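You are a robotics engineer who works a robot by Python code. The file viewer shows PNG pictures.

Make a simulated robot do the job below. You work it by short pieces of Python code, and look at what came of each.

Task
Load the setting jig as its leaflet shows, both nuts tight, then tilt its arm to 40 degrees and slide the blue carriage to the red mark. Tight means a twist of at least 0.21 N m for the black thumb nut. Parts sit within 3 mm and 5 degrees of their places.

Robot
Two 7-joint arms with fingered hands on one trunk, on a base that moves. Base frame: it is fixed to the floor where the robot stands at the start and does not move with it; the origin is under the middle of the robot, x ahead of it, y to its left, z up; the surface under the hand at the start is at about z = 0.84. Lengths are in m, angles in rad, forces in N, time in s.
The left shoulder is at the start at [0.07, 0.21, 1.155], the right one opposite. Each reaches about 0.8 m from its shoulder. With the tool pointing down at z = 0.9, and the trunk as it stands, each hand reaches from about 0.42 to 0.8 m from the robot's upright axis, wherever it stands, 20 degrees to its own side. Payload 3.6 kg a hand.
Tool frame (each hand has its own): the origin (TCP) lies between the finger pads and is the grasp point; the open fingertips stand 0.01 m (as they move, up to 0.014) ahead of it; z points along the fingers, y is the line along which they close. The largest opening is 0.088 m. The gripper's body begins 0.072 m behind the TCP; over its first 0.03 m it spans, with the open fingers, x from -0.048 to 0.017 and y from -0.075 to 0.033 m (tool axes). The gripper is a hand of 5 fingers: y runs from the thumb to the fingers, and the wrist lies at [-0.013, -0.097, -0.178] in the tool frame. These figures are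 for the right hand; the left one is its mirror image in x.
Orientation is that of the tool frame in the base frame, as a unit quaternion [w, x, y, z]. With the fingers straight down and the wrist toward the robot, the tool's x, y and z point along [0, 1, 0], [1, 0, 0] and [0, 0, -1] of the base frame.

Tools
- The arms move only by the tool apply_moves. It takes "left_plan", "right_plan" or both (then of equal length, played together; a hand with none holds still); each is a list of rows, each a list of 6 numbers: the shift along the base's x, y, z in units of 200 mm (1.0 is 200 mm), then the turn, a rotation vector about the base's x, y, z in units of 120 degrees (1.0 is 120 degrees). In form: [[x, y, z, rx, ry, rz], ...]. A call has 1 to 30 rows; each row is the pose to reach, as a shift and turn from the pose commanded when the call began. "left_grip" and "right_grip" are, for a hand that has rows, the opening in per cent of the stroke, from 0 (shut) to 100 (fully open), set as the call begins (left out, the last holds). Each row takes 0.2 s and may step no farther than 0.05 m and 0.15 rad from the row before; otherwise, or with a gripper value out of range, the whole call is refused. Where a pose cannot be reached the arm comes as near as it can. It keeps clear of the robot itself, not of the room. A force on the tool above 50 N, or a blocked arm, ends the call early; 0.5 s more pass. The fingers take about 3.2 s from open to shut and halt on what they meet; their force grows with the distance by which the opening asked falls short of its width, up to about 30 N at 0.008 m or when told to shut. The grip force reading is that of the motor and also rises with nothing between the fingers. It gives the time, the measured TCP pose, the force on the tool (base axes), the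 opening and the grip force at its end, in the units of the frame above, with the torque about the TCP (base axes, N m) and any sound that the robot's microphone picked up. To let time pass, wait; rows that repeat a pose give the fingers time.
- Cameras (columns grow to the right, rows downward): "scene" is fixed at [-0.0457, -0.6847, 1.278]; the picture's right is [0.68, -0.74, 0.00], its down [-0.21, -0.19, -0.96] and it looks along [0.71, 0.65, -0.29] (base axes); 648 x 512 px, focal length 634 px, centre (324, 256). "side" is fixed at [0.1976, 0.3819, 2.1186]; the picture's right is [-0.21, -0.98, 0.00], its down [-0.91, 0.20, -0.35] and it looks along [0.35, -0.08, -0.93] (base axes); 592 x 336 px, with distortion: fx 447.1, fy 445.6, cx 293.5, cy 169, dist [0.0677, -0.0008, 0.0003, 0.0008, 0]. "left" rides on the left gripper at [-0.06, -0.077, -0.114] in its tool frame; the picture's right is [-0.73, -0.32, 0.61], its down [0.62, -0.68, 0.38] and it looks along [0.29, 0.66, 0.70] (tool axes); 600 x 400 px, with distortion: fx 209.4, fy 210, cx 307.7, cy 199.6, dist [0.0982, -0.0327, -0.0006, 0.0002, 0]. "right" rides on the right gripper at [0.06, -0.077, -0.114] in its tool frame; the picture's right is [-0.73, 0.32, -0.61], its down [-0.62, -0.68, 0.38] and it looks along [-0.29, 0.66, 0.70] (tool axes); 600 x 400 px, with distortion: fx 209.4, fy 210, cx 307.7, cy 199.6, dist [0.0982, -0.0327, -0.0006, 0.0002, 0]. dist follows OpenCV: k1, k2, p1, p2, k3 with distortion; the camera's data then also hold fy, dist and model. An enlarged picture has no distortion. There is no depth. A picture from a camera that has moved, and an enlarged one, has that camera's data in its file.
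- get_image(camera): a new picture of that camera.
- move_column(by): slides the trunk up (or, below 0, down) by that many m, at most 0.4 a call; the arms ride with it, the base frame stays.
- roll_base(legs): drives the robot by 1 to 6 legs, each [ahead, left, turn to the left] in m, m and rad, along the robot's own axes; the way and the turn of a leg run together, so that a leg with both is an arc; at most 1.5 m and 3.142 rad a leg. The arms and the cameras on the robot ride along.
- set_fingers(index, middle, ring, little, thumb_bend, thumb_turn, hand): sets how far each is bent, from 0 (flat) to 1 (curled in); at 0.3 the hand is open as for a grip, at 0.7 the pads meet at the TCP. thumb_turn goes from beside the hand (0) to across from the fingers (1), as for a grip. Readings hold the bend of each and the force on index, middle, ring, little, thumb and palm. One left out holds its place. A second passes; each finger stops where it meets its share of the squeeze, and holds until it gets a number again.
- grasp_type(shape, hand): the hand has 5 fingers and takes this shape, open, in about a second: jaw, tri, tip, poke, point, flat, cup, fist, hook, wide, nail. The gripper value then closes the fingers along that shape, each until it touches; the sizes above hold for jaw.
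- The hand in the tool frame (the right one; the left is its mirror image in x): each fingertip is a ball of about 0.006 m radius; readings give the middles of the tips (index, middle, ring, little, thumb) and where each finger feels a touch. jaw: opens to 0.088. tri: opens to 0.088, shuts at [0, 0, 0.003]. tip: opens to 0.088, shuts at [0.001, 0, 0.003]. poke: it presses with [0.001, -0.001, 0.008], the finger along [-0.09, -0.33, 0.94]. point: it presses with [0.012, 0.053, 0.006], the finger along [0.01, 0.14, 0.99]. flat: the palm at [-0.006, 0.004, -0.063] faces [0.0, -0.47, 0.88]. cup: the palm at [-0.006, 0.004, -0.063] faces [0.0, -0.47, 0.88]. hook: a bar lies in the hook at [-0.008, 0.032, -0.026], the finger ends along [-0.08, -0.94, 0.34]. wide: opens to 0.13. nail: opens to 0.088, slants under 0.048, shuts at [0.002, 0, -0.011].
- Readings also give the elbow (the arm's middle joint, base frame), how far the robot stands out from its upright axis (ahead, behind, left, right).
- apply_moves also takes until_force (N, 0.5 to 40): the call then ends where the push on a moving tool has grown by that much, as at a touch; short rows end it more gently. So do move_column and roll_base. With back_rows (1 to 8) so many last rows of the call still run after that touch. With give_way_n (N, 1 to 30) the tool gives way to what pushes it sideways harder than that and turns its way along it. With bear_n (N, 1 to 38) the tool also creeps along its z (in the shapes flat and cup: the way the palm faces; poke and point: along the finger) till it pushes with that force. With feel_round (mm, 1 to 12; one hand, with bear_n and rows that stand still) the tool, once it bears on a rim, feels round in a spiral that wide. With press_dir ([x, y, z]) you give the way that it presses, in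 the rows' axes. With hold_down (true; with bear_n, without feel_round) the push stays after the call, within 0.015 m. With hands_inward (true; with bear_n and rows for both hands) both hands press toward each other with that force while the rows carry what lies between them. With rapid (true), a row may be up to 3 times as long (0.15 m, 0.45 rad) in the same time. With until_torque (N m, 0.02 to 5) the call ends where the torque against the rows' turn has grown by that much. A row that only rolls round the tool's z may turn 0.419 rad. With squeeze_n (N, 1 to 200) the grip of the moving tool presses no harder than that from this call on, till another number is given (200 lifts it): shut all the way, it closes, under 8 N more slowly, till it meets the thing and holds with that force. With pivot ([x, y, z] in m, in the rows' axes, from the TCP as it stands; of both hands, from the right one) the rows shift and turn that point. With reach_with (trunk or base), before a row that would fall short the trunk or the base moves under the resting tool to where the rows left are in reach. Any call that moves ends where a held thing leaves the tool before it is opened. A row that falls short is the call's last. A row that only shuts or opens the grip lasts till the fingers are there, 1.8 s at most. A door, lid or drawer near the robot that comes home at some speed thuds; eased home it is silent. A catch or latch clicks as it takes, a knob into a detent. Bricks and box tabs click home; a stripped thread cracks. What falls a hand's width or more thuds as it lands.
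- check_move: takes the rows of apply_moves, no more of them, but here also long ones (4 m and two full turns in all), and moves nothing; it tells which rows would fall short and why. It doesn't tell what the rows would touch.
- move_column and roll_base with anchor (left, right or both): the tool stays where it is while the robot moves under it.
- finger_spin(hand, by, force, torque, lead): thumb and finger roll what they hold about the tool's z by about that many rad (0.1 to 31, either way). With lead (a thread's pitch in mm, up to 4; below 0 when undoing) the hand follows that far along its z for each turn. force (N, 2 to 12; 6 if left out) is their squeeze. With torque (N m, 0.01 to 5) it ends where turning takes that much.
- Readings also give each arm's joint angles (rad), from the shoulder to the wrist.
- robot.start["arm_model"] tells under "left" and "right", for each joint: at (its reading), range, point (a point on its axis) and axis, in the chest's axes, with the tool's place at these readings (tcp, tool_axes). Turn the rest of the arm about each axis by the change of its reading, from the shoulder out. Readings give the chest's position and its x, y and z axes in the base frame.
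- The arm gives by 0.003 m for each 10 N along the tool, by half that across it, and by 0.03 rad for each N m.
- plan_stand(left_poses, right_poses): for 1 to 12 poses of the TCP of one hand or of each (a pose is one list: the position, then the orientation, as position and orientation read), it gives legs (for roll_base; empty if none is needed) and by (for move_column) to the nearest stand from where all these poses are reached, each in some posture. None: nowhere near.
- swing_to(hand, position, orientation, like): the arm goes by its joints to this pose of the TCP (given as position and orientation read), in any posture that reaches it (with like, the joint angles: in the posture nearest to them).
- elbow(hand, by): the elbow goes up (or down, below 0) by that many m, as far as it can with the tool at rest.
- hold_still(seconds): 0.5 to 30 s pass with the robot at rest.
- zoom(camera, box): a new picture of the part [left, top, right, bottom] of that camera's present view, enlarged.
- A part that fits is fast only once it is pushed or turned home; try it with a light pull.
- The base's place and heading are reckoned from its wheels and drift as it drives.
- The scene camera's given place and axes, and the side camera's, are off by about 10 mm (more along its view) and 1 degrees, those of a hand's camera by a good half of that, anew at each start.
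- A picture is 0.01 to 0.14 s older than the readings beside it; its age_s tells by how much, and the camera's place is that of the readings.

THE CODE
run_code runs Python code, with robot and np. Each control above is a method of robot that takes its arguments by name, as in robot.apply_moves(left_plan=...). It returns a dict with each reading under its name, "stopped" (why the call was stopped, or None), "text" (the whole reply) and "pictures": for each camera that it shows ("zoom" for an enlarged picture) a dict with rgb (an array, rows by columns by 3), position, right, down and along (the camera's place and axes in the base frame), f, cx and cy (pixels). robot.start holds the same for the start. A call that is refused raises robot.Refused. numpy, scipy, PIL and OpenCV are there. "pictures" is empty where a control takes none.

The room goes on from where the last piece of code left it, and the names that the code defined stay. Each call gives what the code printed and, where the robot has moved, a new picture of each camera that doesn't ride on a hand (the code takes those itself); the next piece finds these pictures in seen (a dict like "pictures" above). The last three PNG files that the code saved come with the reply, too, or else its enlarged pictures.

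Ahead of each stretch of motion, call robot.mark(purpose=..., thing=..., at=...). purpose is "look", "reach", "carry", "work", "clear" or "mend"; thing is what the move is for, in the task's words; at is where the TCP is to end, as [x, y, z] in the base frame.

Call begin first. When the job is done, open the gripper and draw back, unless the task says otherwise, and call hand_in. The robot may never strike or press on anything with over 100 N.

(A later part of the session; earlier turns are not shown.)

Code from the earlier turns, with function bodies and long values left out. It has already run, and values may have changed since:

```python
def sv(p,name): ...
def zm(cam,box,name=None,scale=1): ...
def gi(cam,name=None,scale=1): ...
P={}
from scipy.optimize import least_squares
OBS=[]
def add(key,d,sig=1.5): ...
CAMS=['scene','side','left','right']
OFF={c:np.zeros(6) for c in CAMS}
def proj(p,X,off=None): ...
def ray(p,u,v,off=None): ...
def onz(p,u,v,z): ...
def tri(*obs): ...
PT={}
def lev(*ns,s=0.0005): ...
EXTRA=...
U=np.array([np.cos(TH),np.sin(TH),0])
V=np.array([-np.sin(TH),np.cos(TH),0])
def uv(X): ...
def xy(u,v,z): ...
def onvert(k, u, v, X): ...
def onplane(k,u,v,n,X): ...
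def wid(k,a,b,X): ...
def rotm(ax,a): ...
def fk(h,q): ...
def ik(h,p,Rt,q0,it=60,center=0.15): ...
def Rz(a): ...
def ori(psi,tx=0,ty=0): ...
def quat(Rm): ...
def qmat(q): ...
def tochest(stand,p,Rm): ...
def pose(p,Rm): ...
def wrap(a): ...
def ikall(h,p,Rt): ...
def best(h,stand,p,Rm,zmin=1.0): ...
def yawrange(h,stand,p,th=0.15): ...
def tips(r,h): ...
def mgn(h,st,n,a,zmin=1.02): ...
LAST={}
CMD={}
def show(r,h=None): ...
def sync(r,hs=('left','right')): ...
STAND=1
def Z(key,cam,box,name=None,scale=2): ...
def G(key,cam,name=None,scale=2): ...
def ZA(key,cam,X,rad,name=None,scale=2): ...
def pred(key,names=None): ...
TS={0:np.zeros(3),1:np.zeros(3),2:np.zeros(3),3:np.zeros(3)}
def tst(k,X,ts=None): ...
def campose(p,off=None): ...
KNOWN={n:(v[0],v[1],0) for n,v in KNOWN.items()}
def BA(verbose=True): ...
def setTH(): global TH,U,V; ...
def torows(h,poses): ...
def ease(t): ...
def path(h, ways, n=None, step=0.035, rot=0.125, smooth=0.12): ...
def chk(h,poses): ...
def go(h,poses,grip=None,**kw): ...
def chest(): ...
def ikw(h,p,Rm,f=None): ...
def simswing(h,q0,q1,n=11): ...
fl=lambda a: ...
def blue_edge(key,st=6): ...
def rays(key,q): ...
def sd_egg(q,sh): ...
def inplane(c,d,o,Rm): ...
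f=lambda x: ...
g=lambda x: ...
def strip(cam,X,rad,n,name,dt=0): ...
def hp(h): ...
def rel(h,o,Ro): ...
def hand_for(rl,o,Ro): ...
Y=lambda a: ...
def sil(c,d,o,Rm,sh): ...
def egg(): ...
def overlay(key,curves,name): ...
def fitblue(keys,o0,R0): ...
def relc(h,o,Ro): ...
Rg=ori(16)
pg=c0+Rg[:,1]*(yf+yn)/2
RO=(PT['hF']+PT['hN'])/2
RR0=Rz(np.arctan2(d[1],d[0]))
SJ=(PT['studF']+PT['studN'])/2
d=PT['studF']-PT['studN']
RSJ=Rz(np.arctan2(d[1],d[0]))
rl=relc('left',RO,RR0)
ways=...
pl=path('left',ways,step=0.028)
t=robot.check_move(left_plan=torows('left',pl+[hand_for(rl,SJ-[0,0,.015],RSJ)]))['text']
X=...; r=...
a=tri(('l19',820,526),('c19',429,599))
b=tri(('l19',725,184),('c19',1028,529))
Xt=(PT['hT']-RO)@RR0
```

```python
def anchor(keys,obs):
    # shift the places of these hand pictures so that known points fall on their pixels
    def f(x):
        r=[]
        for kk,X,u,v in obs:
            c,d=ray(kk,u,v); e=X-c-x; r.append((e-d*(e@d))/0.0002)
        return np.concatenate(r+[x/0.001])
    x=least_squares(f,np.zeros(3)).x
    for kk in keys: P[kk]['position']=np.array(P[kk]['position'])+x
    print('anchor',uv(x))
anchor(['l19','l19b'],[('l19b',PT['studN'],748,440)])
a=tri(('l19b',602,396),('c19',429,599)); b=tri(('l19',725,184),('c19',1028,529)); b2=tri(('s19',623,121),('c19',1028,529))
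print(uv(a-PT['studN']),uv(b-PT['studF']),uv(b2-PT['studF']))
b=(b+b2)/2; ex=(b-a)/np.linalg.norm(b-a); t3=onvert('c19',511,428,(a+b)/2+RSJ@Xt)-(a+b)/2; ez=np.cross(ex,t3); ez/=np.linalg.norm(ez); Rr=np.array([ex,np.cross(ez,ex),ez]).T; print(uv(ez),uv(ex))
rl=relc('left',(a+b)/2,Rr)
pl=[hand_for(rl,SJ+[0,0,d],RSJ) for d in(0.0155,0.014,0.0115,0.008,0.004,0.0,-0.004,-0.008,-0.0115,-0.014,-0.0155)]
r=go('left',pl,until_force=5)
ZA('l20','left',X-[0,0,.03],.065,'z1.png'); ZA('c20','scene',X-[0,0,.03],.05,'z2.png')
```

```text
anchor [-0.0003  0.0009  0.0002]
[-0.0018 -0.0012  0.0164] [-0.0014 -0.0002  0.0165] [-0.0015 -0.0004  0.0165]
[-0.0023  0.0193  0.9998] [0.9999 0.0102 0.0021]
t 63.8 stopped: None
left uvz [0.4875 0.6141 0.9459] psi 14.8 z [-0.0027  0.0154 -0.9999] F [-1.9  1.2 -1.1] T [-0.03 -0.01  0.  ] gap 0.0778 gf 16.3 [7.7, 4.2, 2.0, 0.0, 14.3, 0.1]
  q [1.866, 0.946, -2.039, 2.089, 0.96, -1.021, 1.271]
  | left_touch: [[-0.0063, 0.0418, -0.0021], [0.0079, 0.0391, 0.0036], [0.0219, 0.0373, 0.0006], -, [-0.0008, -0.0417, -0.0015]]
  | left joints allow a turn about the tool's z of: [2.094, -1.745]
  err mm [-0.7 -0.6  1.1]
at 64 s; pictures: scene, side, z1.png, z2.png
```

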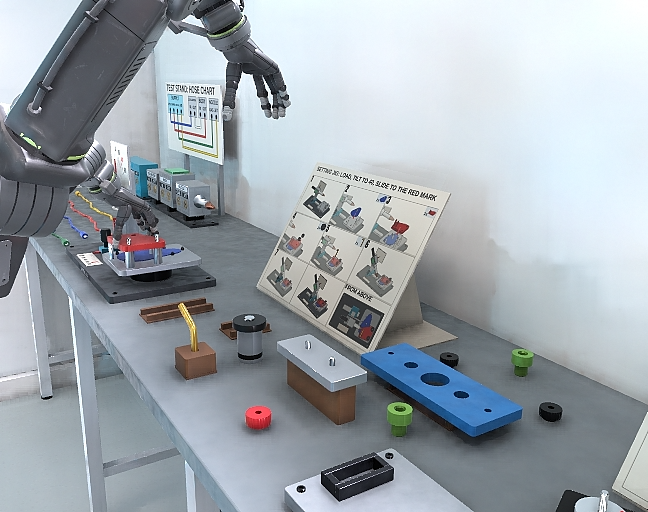

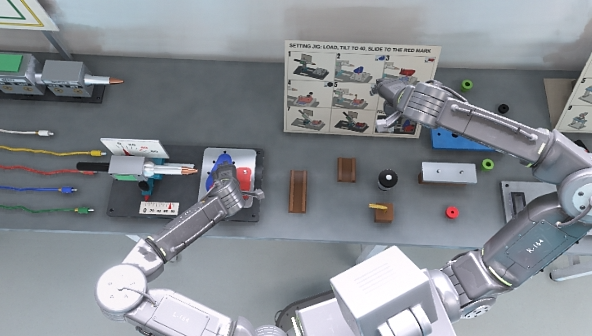

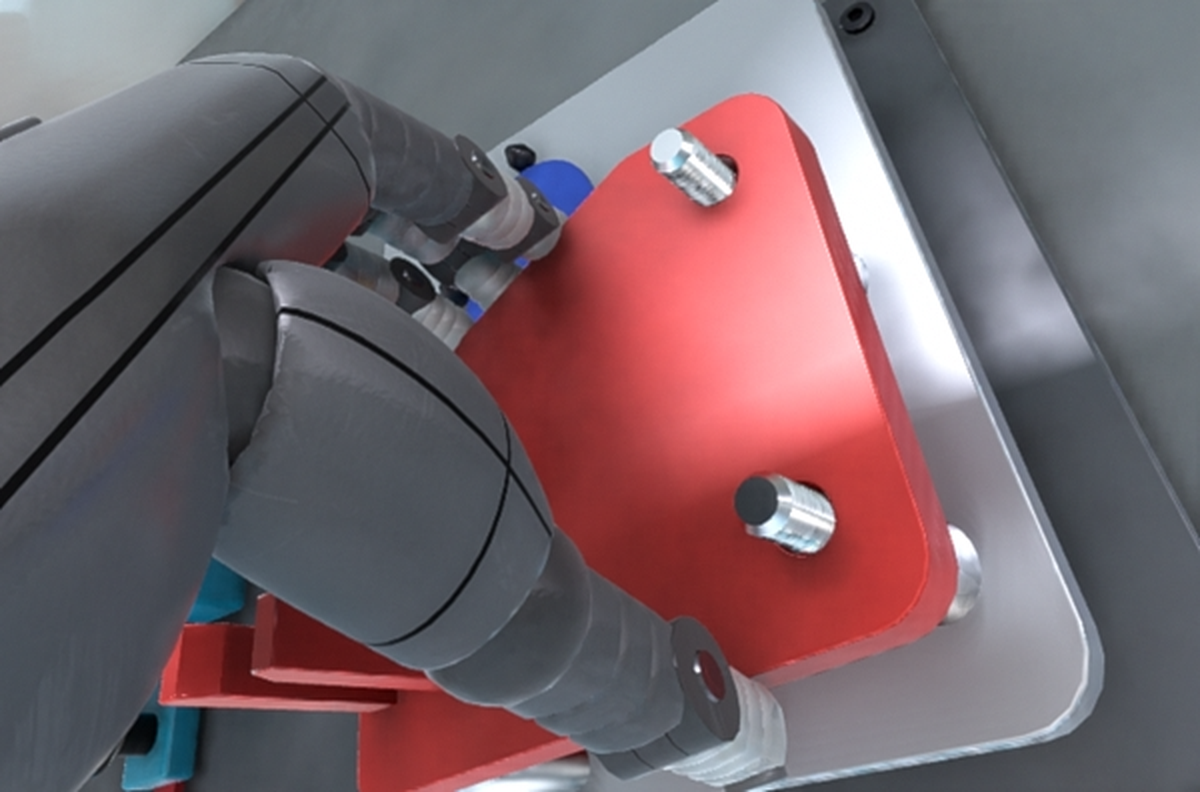

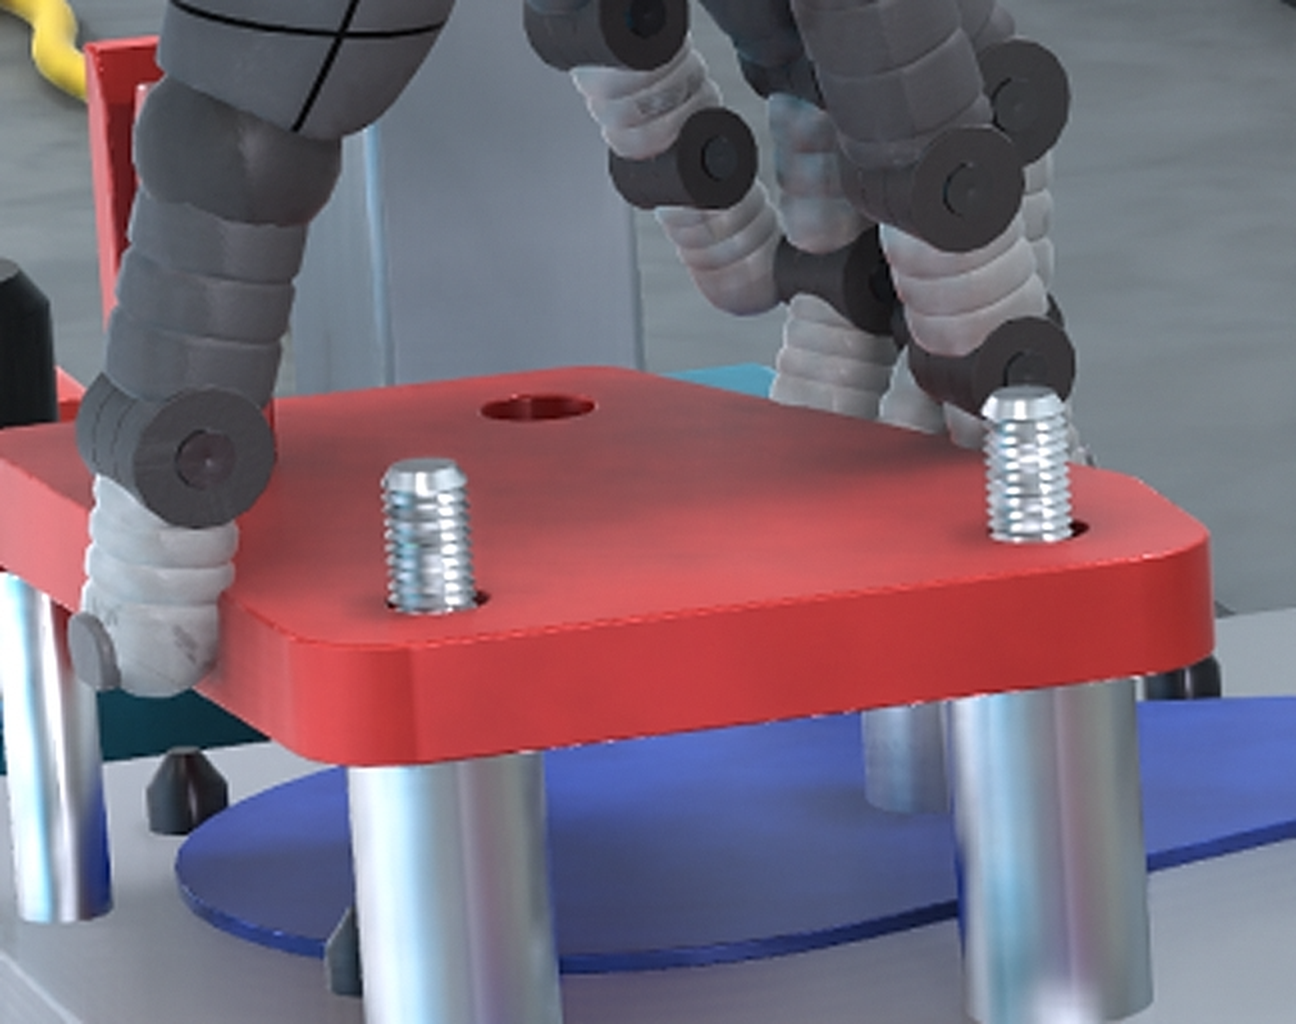

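```python
p0,R0=CMD['left']; PARK=(xy(.35,.80,1.10),ori(0))
robot.mark(purpose='clear',thing='red plate',at=fl(PARK[0]))
r=go('left',[(p0-[0,0,.0005],R0)],grip=74)
N1=PT['nut1']; N2=PT['nut2']; print(uv(N1),uv(N2))
sync(LAST,['right'])
plL=path('left',[(p0+[0,0,.05],R0),(p0+[0,0,.075]-U*0.01,R0),(xy(.39,.66,1.08),ori(8)),PARK],n=16,step=0.03)
plR=path('right',[(N1+[0,0,.2]-U*0.06-V*0.0,ori(20)),(N1+[0,0,.06],ori(20))],n=16)
chk('left',plL)
chk('right',plR+[(N1-[0,0,.003],ori(20)),(N1+[0,0,.1],ori(20)),(xy(.62,.2,1.0),ori(60)),(PT['studF']+[0,0,.04],ori(120)),(PT['studF']+[0,0,.012],ori(120)),(PT['studF']+[0,0,.012],ori(40))])
for a in range(20,151,15): print(a,ikw('right',PT['studF']+[0,0,.005],ori(a))[:2],ikw('right',PT['studN']+[0,0,.005],ori(a))[1])
for a in (-40,-20,0,20,40): print(a,ikw('right',N1,ori(a))[:2],ikw('right',N2,ori(a))[:2])
```

```text
t 65.4 stopped: None
left uvz [0.488  0.6143 0.9459] psi 14.8 z [-0.0027  0.0154 -0.9999] F [-0.2  0.6  1.4] T [-0.   -0.02 -0.03] gap 0.0948 gf 0.1 [0.0, 0.0, 0.0, 0.0, 0.1, 0.1]
  q [1.862, 0.946, -2.039, 2.087, 0.958, -1.019, 1.271]
  | left joints allow a turn about the tool's z of: [2.094, -1.745]
  err mm [-0.3 -0.4  1.6]
[ 0.7987 -0.0079  0.8601] [ 0.8048 -0.1993  0.8599]
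every row is in reach
left fingertips at the last pose, as now bent (base frame): [[0.596, 0.661, 1.098], [0.603, 0.673, 1.099], [0.608, 0.687, 1.102], [0.609, 0.701, 1.119], [0.496, 0.693, 1.102]]
right hand would fall short: row 17, 20, 21, 22 (row 17: joint 1, 5 at its end (1 is at the shoulder); short by 0.006 m and 0.0 rad; the last pose is in reach with the trunk moved by -0.1 m; with reach_with the robot looks for a place from which the rows are in reach)
right fingertips at the last pose, as now bent (base frame): [[0.699, 0.449, 0.973], [0.706, 0.436, 0.972], [0.712, 0.424, 0.975], [0.715, 0.411, 0.991], [0.611, 0.403, 0.974]]
20 (array([ 1.8728, -0.1766, -1.9825,  1.3214,  1.3037, -1.1686,  1.6282]), np.float64(0.22480375852339357)) 0.17251980173643094
35 (array([ 1.8263, -0.079 , -1.9224,  1.3919,  1.2311, -1.0565,  1.3946]), np.float64(0.322475007360342)) 0.2726845499729316
50 (array([ 1.7217,  0.0142, -1.7983,  1.4162,  1.1879, -0.9936,  1.0713]), np.float64(0.415677016868552)) 0.3624996288731582
65 (array([ 1.6474,  0.068 , -1.7102,  1.3939,  1.2722, -0.9178,  0.6906]), np.float64(0.4694610984606303)) 0.4430301899047025
80 (array([ 1.5671,  0.0876, -1.6049,  1.3253,  1.424 , -0.9065,  0.2493]), np.float64(0.48902145990787643)) 0.4814692082584014
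95 (array([ 1.5276,  0.0681, -1.5445,  1.2105,  1.6398, -0.9424, -0.2011]), np.float64(0.46955832145390947)) 0.48291282841897193
110 (array([ 1.5588,  0.0123, -1.5937,  1.0463,  1.939 , -1.0014, -0.6454]), np.float64(0.4123320034259188)) 0.45111358123312023
125 (array([ 1.6535, -0.101 , -1.8135,  0.8171,  2.3746, -1.0984, -1.1097]), np.float64(0.30038659485056357)) 0.3827410628002093
140 (array([ 1.6701, -0.3235, -2.1408,  0.4061,  2.8145, -1.3749, -1.5415]), np.float64(0.03878110017841441)) 0.26714253943320476
-40 (array([ 1.6448,  0.96  , -2.1223,  1.2165,  1.0703, -1.0285,  1.6023]), np.float64(0.3852045653025784)) (array([ 1.4176,  0.3975,  1.8473,  0.7627, -1.5125, -0.6815, -0.1861]), np.float64(0.7183777669029765))
-20 (array([ 1.5639,  1.0788, -1.9695,  1.2782,  1.0284, -0.853 ,  1.2419]), np.float64(0.560709532712679)) (array([ 1.3522,  1.1702, -1.741 ,  0.7399,  1.5493, -0.6423,  0.3951]), np.float64(0.704983372308789))
0 (array([ 1.4305,  1.149 , -1.7698,  1.2503,  1.1951, -0.6919,  0.7064]), np.float64(0.7218349868066523)) (array([ 1.3663,  0.6268,  1.8719,  0.508 , -1.0831, -0.9367, -1.0433]), np.float64(0.47304390970776833))
20 (array([ 1.3817,  1.1505, -1.7045,  1.1317,  1.6508, -0.6148, -0.0297]), np.float64(0.7989680197102049)) (None, -1)
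40 (array([ 1.4168,  1.0776, -1.7845,  0.9104,  2.2035, -0.7308, -0.8006]), np.float64(0.6588195313671412)) (None, -1)
at 65 s; pictures: scene, side
```

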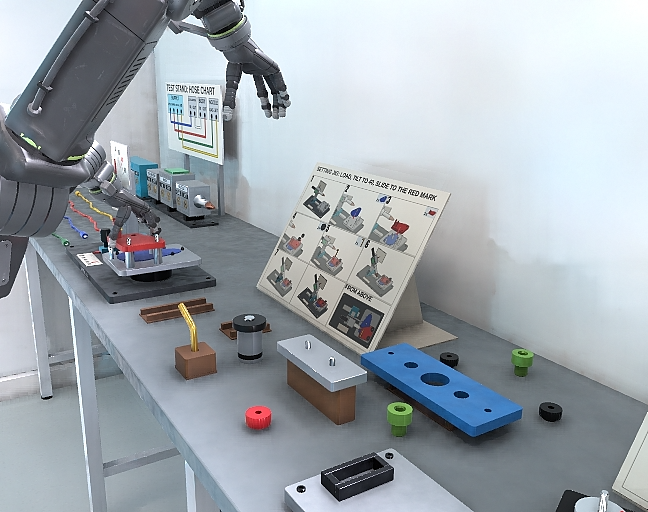

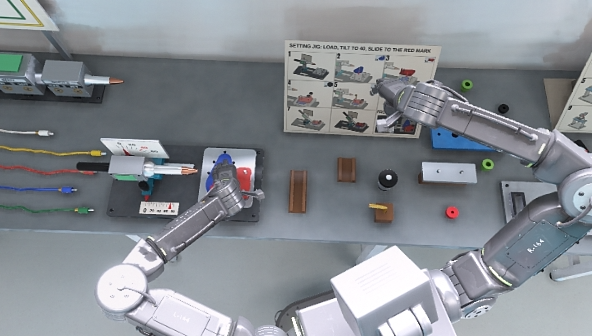

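```python
r=go('left',plL)
ZA('s21','side',SJ+V*0.05,.09,'z1.png'); ZA('l21','left',SJ+V*0.04,.07,'z2.png'); pred('l21',['studF','studN','p_top','p_ln'])
pp=xy(.76,-.03,1.02); q1,m,el=ikw('right',pp,ori(20),f=lambda Q:(Q[:,2]<0)&(Q[:,1]<1.5)); print(q1,m,el); simswing('right',LAST['right_joint angles'],q1)
for n,a_,b_ in [('TR',(442,46),(451,193)),('TL',(286,40),(317,163))]: print(n,uv(tri(('s0',2*a_[0],2*a_[1]),('c0',2*b_[0],2*b_[1]))))
print(uv(onz('s_nuts',502,212,PT['b1'][2])),uv(onz('s_nuts',832,225,PT['b1'][2])),uv(onz('r_nuts',1078,621,.848)))
```

```text
t 69.0 stopped: None
left uvz [0.3504 0.7978 1.0993] psi -0.1 z [ 0.0007 -0.0056 -1.    ] F [ 0.3 -0.4  0.3] T [ 0.01 -0.01  0.01] gap 0.0949 gf 0.0 [0.0, 0.1, 0.0, 0.0, 0.0, 0.0]
  q [2.171, 1.566, -1.78, 1.871, 1.716, -1.295, -0.024]
  | left joints allow a turn about the tool's z of: [0.873, -0.524]
  err mm [ 0.4 -2.2 -0.7]
l21 {'studF': (687, 193), 'studN': (925, 291), 'p_top': (276, 455)}
[ 2.0505  1.3405 -2.0384  1.4039  1.642  -0.9447  0.0548] 0.46902258694408694 [ 0.3934 -0.1602  1.19  ]
0.0 tcp [0.579 0.25  1.226] z [ 0.  0. -1.] wrist [0.493 0.204 1.403] elbow [ 0.351 -0.051  1.394]
0.1 tcp [0.621 0.147 1.259] z [ 0.09  0.05 -0.99] wrist [0.512 0.109 1.426] elbow [ 0.312 -0.1    1.382]
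0.2 tcp [0.64  0.046 1.268] z [ 0.15  0.11 -0.98] wrist [0.519 0.012 1.427] elbow [ 0.28  -0.142  1.355]
0.3 tcp [ 0.647 -0.04   1.248] z [ 0.17  0.18 -0.97] wrist [ 0.521 -0.075  1.403] elbow [ 0.26  -0.176  1.316]
0.4 tcp [ 0.652 -0.098  1.205] z [ 0.17  0.25 -0.95] wrist [ 0.527 -0.14   1.359] elbow [ 0.254 -0.2    1.272]
0.5 tcp [ 0.662 -0.124  1.151] z [ 0.13  0.32 -0.94] wrist [ 0.542 -0.177  1.305] elbow [ 0.262 -0.212  1.229]
0.6 tcp [ 0.678 -0.12   1.097] z [ 0.08  0.35 -0.93] wrist [ 0.566 -0.185  1.253] elbow [ 0.282 -0.214  1.193]
0.7 tcp [ 0.698 -0.097  1.053] z [ 0.03  0.34 -0.94] wrist [ 0.597 -0.17   1.213] elbow [ 0.31  -0.208  1.169]
0.8 tcp [ 0.719 -0.066  1.025] z [-0.02  0.28 -0.96] wrist [ 0.627 -0.14   1.19 ] elbow [ 0.341 -0.195  1.161]
0.9 tcp [ 0.739 -0.041  1.014] z [-0.03  0.16 -0.99] wrist [ 0.653 -0.105  1.186] elbow [ 0.371 -0.178  1.168]
1.0 tcp [ 0.76  -0.031  1.021] z [-0. -0. -1.] wrist [ 0.673 -0.076  1.199] elbow [ 0.393 -0.161  1.19 ]
TR [0.8466 0.064  1.1069]
TL [0.8526 0.4823 1.1045]
[0.7412 0.0327 0.8804] [ 0.74   -0.2089  0.8804] [ 0.7331 -0.3402  0.848 ]
at 69 s; pictures: scene, side, z1.png, z2.png
```

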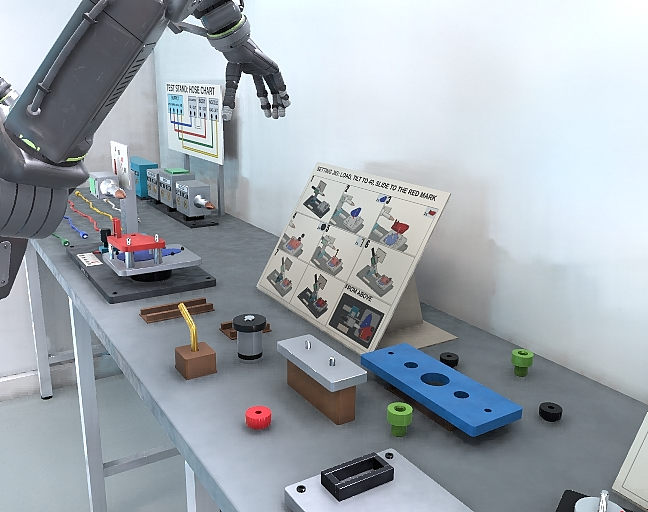

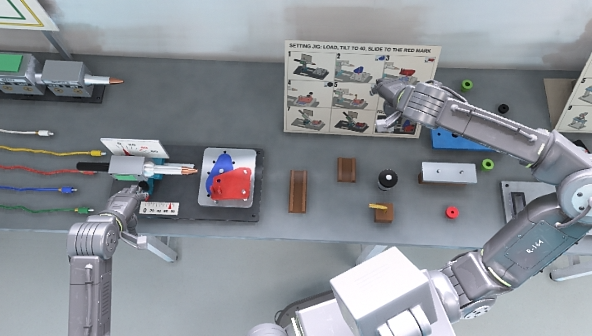

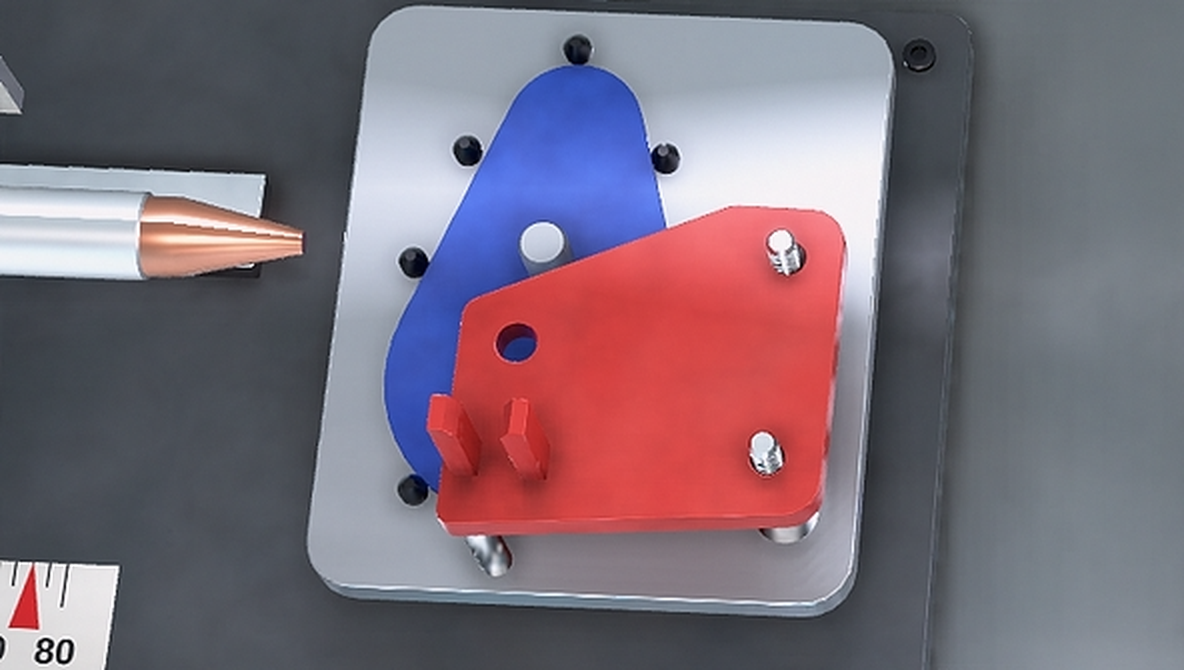

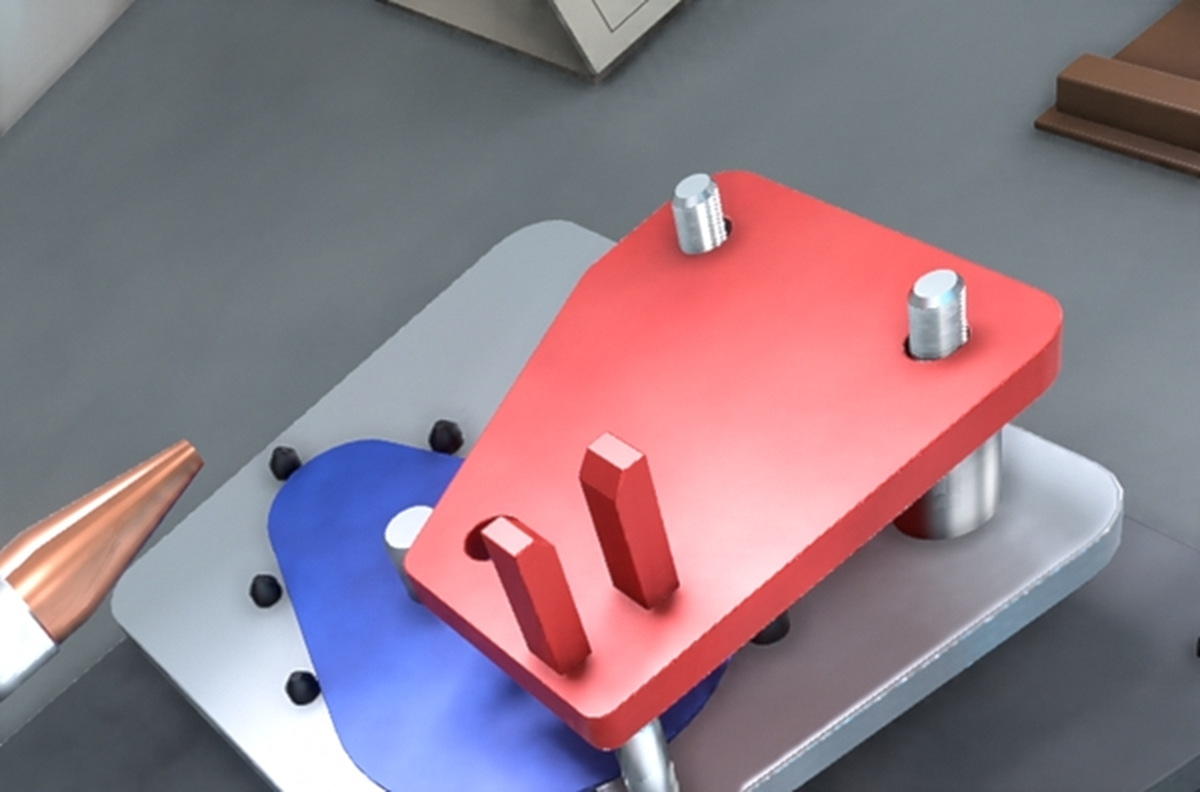

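```python
pp=xy(.755,-.04,1.0); q1,m,el=ikw('right',pp,ori(20),f=lambda Q:(Q[:,2]<0)&(Q[:,1]<1.5))
robot.mark(purpose='reach',thing='black thumb nut',at=fl(N1-[0,0,.003]))
r=robot.swing_to(hand='right',position=fl(pp),orientation=fl(quat(ori(20))),like=fl(q1)); show(r); sync(r,['right'])
r=robot.grasp_type(shape='tri',hand='right'); show(r,'right'); print(r['right_fingertips'])
G('r22','right','z1.png'); pred('r22')
ZA('r22n','right',N1-U*0.05,.09,'z2.png'); pred('r22n')
ZA('c22','scene',pp+[0,0,.01],.06,'z3.png'); print(proj('c22',tips(LAST,'right')))
```

```text
t 73.2 stopped: None
left uvz [0.3504 0.799  1.1001] psi -0.2 z [-0.0012 -0.0016 -1.    ] F [ 0.5 -0.4  0.1] T [-0.    0.01  0.  ] gap 0.0949 gf 0.1 [0.0, 0.1, 0.0, 0.0, 0.0, 0.1]
  q [2.131, 1.566, -1.74, 1.873, 1.712, -1.295, -0.024]
right uvz [ 0.756  -0.0398  0.9992] psi 20.1 z [ 0.  0. -1.] F [-0.6 -0.3 -0.6] T [-0.02 -0.03  0.03] gap 0.0877 gf 0.0 [0.0, 0.0, 0.1, 0.0, 0.0, 0.0]
  q [1.953, 1.388, -1.965, 1.429, 1.618, -0.915, 0.04]
t 74.0 stopped: None
right uvz [ 0.7556 -0.0399  0.9997] psi 20.1 z [ 0.  0. -1.] F [0.2 0.1 0.1] T [0.01 0.02 0.03] gap 0.0863 gf 0.1 [0.0, 0.1, 0.1, 0.0, 0.1, 0.1]
  q [1.955, 1.389, -1.965, 1.431, 1.616, -0.916, 0.04]
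[[0.0067, 0.0493, 0.0018], [-0.0064, 0.05, 0.0029], [-0.0215, -0.0064, -0.0424], [-0.0311, -0.008, -0.0455], [-0.0004, -0.05, 0.001]]
r22 {'b1': (298, 518), 'b2': (361, 604), 'b4': (492, 787), 'g1': (632, 476), 'hF': (397, 325), 'leafR': (219, 442), 'nut1': (488, 451), 'nut2': (653, 675), 's1': (693, 231), 'leafL': (529, 330)}
r22n {'b1': (298, 448), 'b2': (449, 655), 'g1': (1097, 357), 'leafR': (120, 268), 'nut1': (741, 293)}
[[780.1721 502.4653]
 [880.1584 530.8092]
 [818.7381 296.0522]
 [892.5878 288.2211]
 [447.6904 712.1306]]
at 74 s; pictures: scene, side, z1.png, z2.png, z3.png
```

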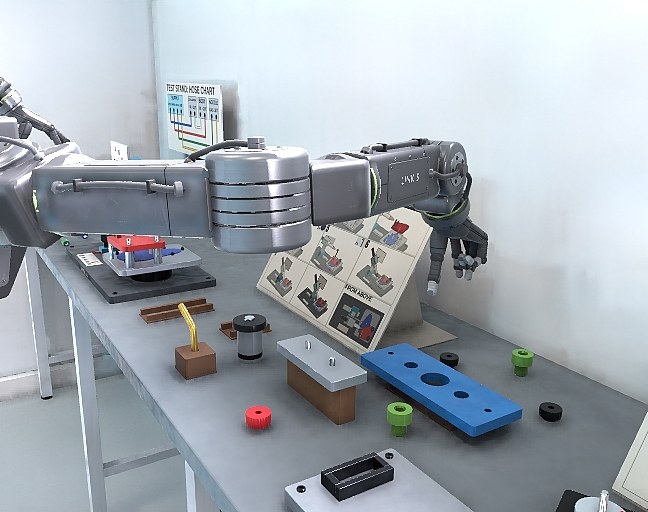

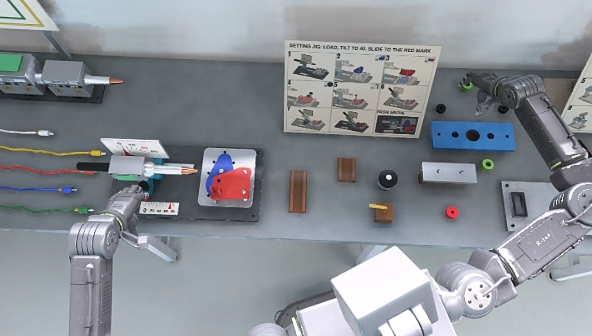

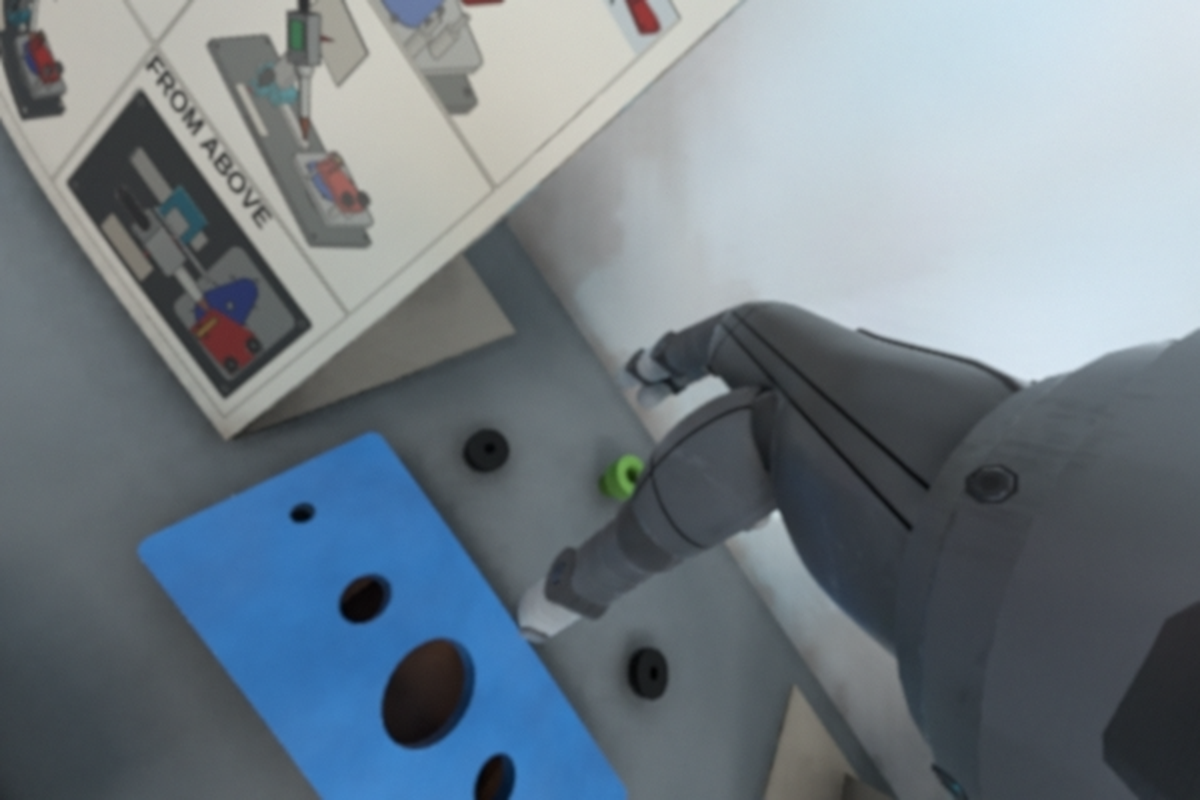

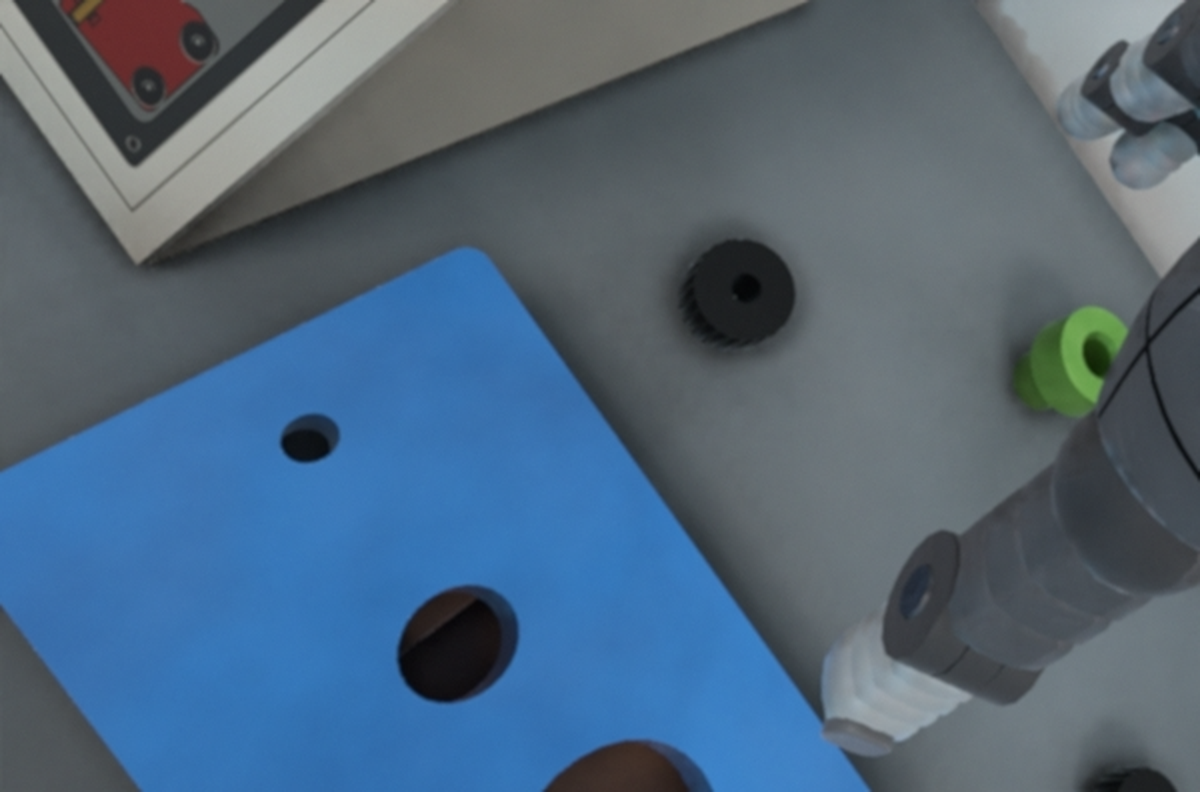

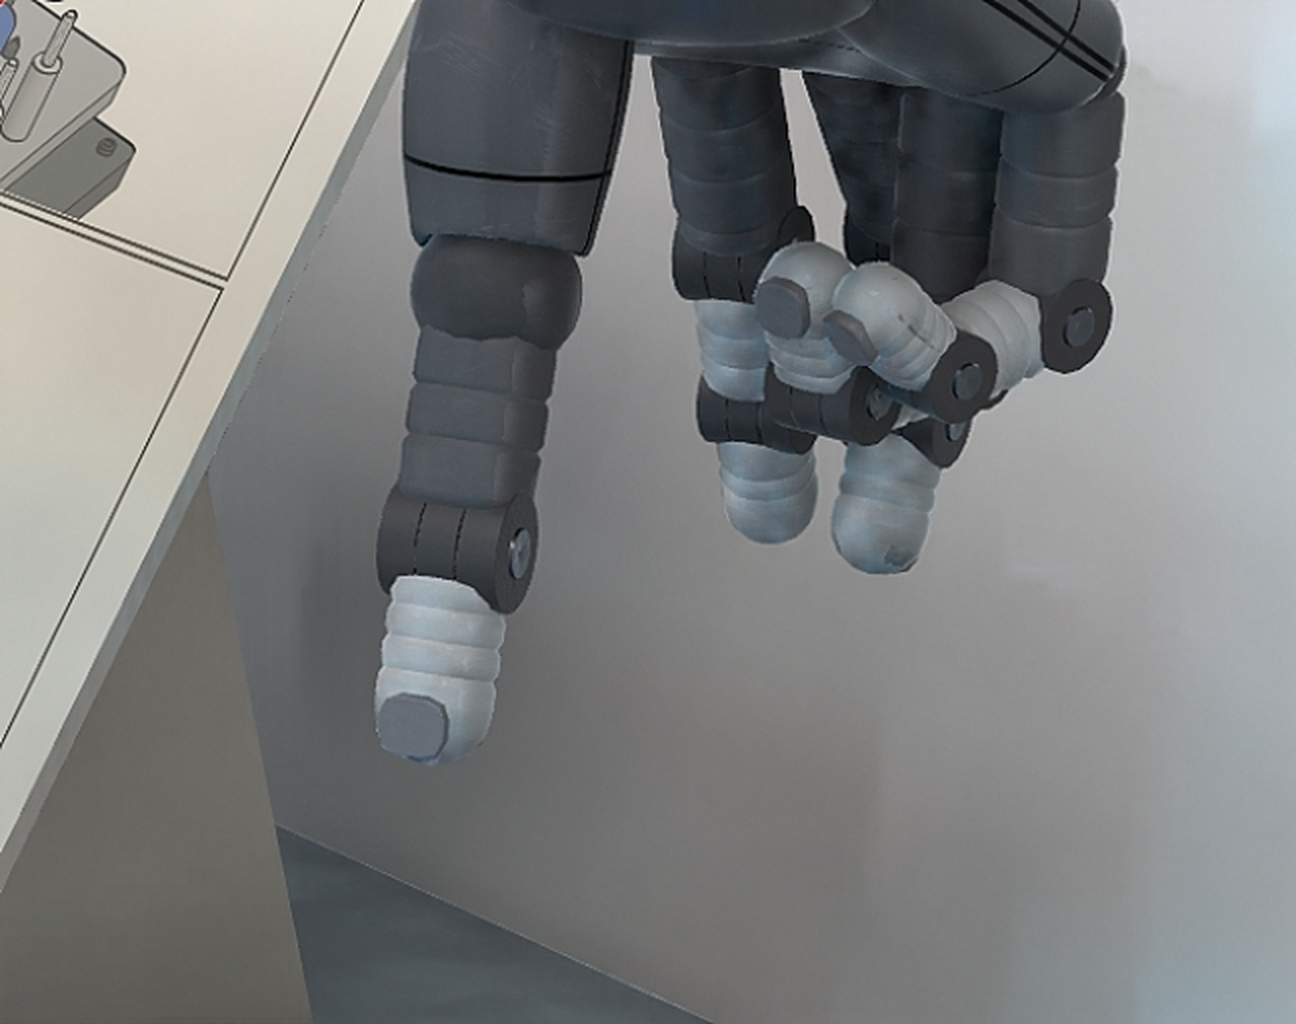

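```python
add('r22n',dict(nut1=(747,288),b1=(310,438),b2=(458,643),g1=(1101,354),leafR=(138,264)),2)
add('r22',dict(nut2=(653,673)),1.5)
for n,x in zip(['ri22','rm22','rr22','rl22','rt22'],tips(LAST,'right')): KNOWN[n]=(x,0.001,1)
add('c22',dict(ri22=(770,498),rm22=(880,526),rt22=(435,707)),3); add('r22n',dict(ri22=(1087,110),rm22=(1139,160)),3)
add('l21',dict(studF=(693,186),studN=(936,284),leafL=(594,76)),2)
add('l20',dict(studF=(667,147),studN=(756,500),J_fr=(857,17)),2)
add('c20',dict(studF=(1022,391),studN=(424,463),hJ=(538,407)),2); add('s21',dict(studF=(781,241),studN=(763,444),hJ=(517,343),J_fr=(919,54)),2)
DP={}
def pid(p): return (p['cam'],)+tuple(np.round(p['position'],4))
def campose(p,off=None):
    if off is None: off=OFF[p['cam']]
    if '_R' not in p:
        Rm=np.array([p['right'],p['down'],p['along']]).T
        A,_,Vt=np.linalg.svd(Rm); p['_R']=A@Vt
    Rm=p['_R']; fixed=p['cam'] in('scene','side'); k=0 if fixed else p['stand']
    c=np.array(p['position'])+Rm@off[:3]; rv=off[3:]
    if not fixed:
        d=DP.get(pid(p))
        if d is not None: c=c+d[:3]+Rm@np.cross(d[3:],[0,-0.03,-0.147]); rv=rv+d[3:]
    a=np.linalg.norm(rv)+1e-12
    return tst(k,c), Rz(TS[k][2])@Rm@rotm(rv/a,a)
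def BA(verbose=(),pin=('J_fr','J_nr','J_nl')):
    names=sorted({o[1] for o in OBS})
    names=[n for n in names if n in KNOWN or len({tuple(np.round(P[o[0]]['position'],2)) for o in OBS if o[1]==n})>1]
    obs=[o for o in OBS if o[1] in names]
    X0=[tst(KNOWN[n][2],KNOWN[n][0]) if n in KNOWN else tri(*[(o[0],o[2],o[3]) for o in obs if o[1]==n]) for n in names]
    keys=sorted({o[0] for o in obs}); ids=sorted({pid(P[k]) for k in keys if P[k]['cam'] in('left','right')})
    ks=list(range(STAND)); n1=24+3*len(ks); n0=n1+6*len(ids); TS[STAND]=np.zeros(3)
    x0=np.concatenate([OFF[c] for c in CAMS]+[TS[k] for k in ks]+[DP.get(i,np.zeros(6)) for i in ids]+X0)
    grp={k:[o for o in obs if o[0]==k] for k in keys}
    grp={k:([names.index(o[1]) for o in g],np.array([[o[2],o[3]] for o in g]),np.array([[o[4]] for o in g])) for k,g in grp.items()}
    def res(x):
        for i,c in enumerate(CAMS): OFF[c]=x[6*i:6*i+6].copy()
        for i,k in enumerate(ks): TS[k]=x[24+3*i:27+3*i].copy()
        for i,k in enumerate(ids): DP[k]=x[n1+6*i:n1+6*i+6].copy()
        X=x[n0:].reshape(-1,3); r=[]
        for k in keys:
            ii,q,s=grp[k]; r.append(((proj(P[k],X[ii])-q)/s).ravel())
        for c in CAMS:
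            s=1 if c in('scene','side') else 0.55
            r.append(OFF[c]/(s*np.array([.007,.007,.012,.012,.012,.012])))
        for k in ks: r.append(TS[k]/0.02)
        r.append((x[n1:n0].reshape(-1,6)/[.0005,.0005,.0005,.0018,.0018,.0018]).ravel())
        for n,(v,s,k) in KNOWN.items():
            if n in names: r.append((X[names.index(n)]-tst(k,v))/s)
        D=dict(zip(names,X))
        for f in EXTRA: r.append(np.atleast_1d(f(D)))
        return np.concatenate(r)
    s=least_squares(res,x0,loss='soft_l1',f_scale=2,x_scale=0.01,max_nfev=7)
    x=s.x; res(x)
    sd=np.sqrt(np.diag(np.linalg.inv(s.jac.T@s.jac)))
    for i,n in enumerate(names): PT[n]=x[n0+3*i:n0+3+3*i]
    for i,c in enumerate(CAMS[2:]): print(c,OFF[c],sd[12+6*i:15+6*i])
    print('TS',[TS[k] for k in ks],'cost',round(s.cost,1),len(s.fun),len(x))
    print([(o[0],o[1],np.round(proj(o[0],PT[o[1]])-o[2:4]).tolist()) for o in obs if np.abs(proj(o[0],PT[o[1]])-o[2:4]).max()>2.2*o[4]])
    for n in verbose: i=names.index(n); print(n,uv(PT[n]),sd[n0+3*i:n0+3+3*i])
import time; t0=time.time()
BA(['nut1','nut2','studF','studN','hJ']); print(time.time()-t0)
N1=PT['nut1']; Rg=ori(22); pg=N1-[0,0,0.0035]
pl=path('right',[(pg+[0,0,.05],Rg)],n=7)+[(pg+[0,0,d],Rg) for d in(0.036,0.022,0.011,0.004,0)]
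chk('right',pl+[(N1+[0,0,.1],ori(20)),(xy(.62,.2,1.0),ori(60)),(PT['studF']+[0,0,.04],ori(120)),(PT['studF']+[0,0,.012],ori(120)),(PT['studF']+[0,0,.012],ori(40))])
```

```text
left [-0.0069 -0.0012  0.0014  0.0078  0.002  -0.0046] [0.0004 0.0004 0.0005]
right [ 0.0029  0.0026 -0.0103  0.0031  0.0045 -0.0097] [0.0009 0.001  0.0008]
TS [array([ 0.0025,  0.0032, -0.001 ])] cost 48.9 570 282
[]
nut1 [ 0.801  -0.0062  0.8582] [0.0007 0.0006 0.0007]
nut2 [ 0.807  -0.1985  0.8581] [0.001  0.0008 0.0008]
studF [0.5225 0.5826 0.9627] [0.0003 0.0003 0.0005]
studN [0.4647 0.5828 0.9627] [0.0003 0.0003 0.0005]
hJ [0.4954 0.6543 0.9486] [0.0005 0.0006 0.0006]
3.5719804763793945
every row is in reach
right fingertips at the last pose, as now bent (base frame): [[0.698, 0.451, 0.973], [0.705, 0.439, 0.972], [0.66, 0.403, 1.018], [0.662, 0.393, 1.02], [0.611, 0.403, 0.974]]
at 74 s; pictures: scene, side
```

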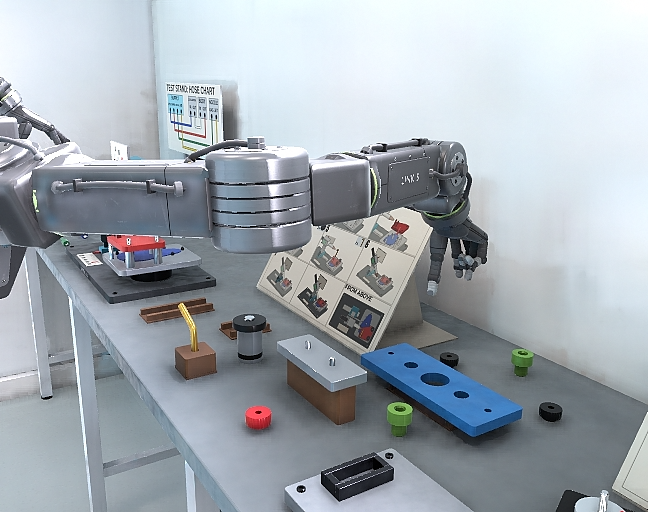

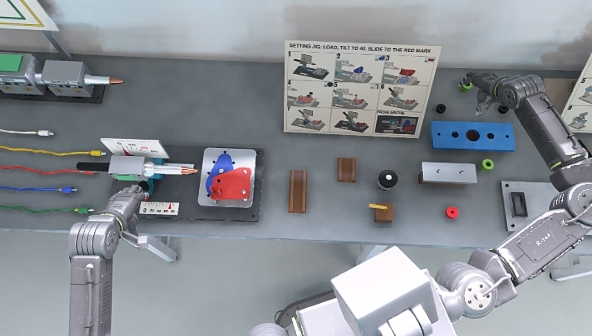

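```python
r=go('right',pl,grip=48); print(r['right_fingertips'])
ZA('r23','right',N1,.035,'z1.png'); pred('r23',['nut1']); print(proj('r23',tips(LAST,'right'))); ZA('c23','scene',N1+[0,0,.01],.035,'z2.png'); print(proj('c23',tips(LAST,'right')))
```

```text
t 77.0 stopped: None
right uvz [ 0.7996 -0.006   0.8557] psi 22.0 z [ 0.0009  0.0018 -1.    ] F [ 0.2 -0.1 -0.3] T [ 0.04 -0.02  0.01] gap 0.0416 gf 0.1 [0.0, 0.1, 0.1, 0.0, 0.1, 0.0]
  q [1.534, 1.117, -1.976, 1.105, 1.861, -0.531, -0.147]
  | right joints allow a turn about the tool's z of: [0.0, -0.698]
  err mm [-1.4  0.2  1. ]
[[0.0074, 0.027, 0.0032], [-0.0077, 0.0264, 0.0031], [-0.0211, -0.0055, -0.0457], [-0.0312, -0.0069, -0.0528], [-0.0002, -0.0272, 0.0021]]
r23 {'nut1': (599, 397)}
[[ 594.3303  165.783 ]
 [ 699.3521  261.3087]
 [1119.8751  472.4886]
 [1286.4072  545.2701]
 [ 439.4136  682.7042]]
[[ 678.5385  566.878 ]
 [ 873.6343  624.0124]
 [ 915.7269  170.7912]
 [1056.6858  115.5938]
 [ 441.8328  850.9726]]
at 77 s; pictures: scene, side, z1.png, z2.png
```

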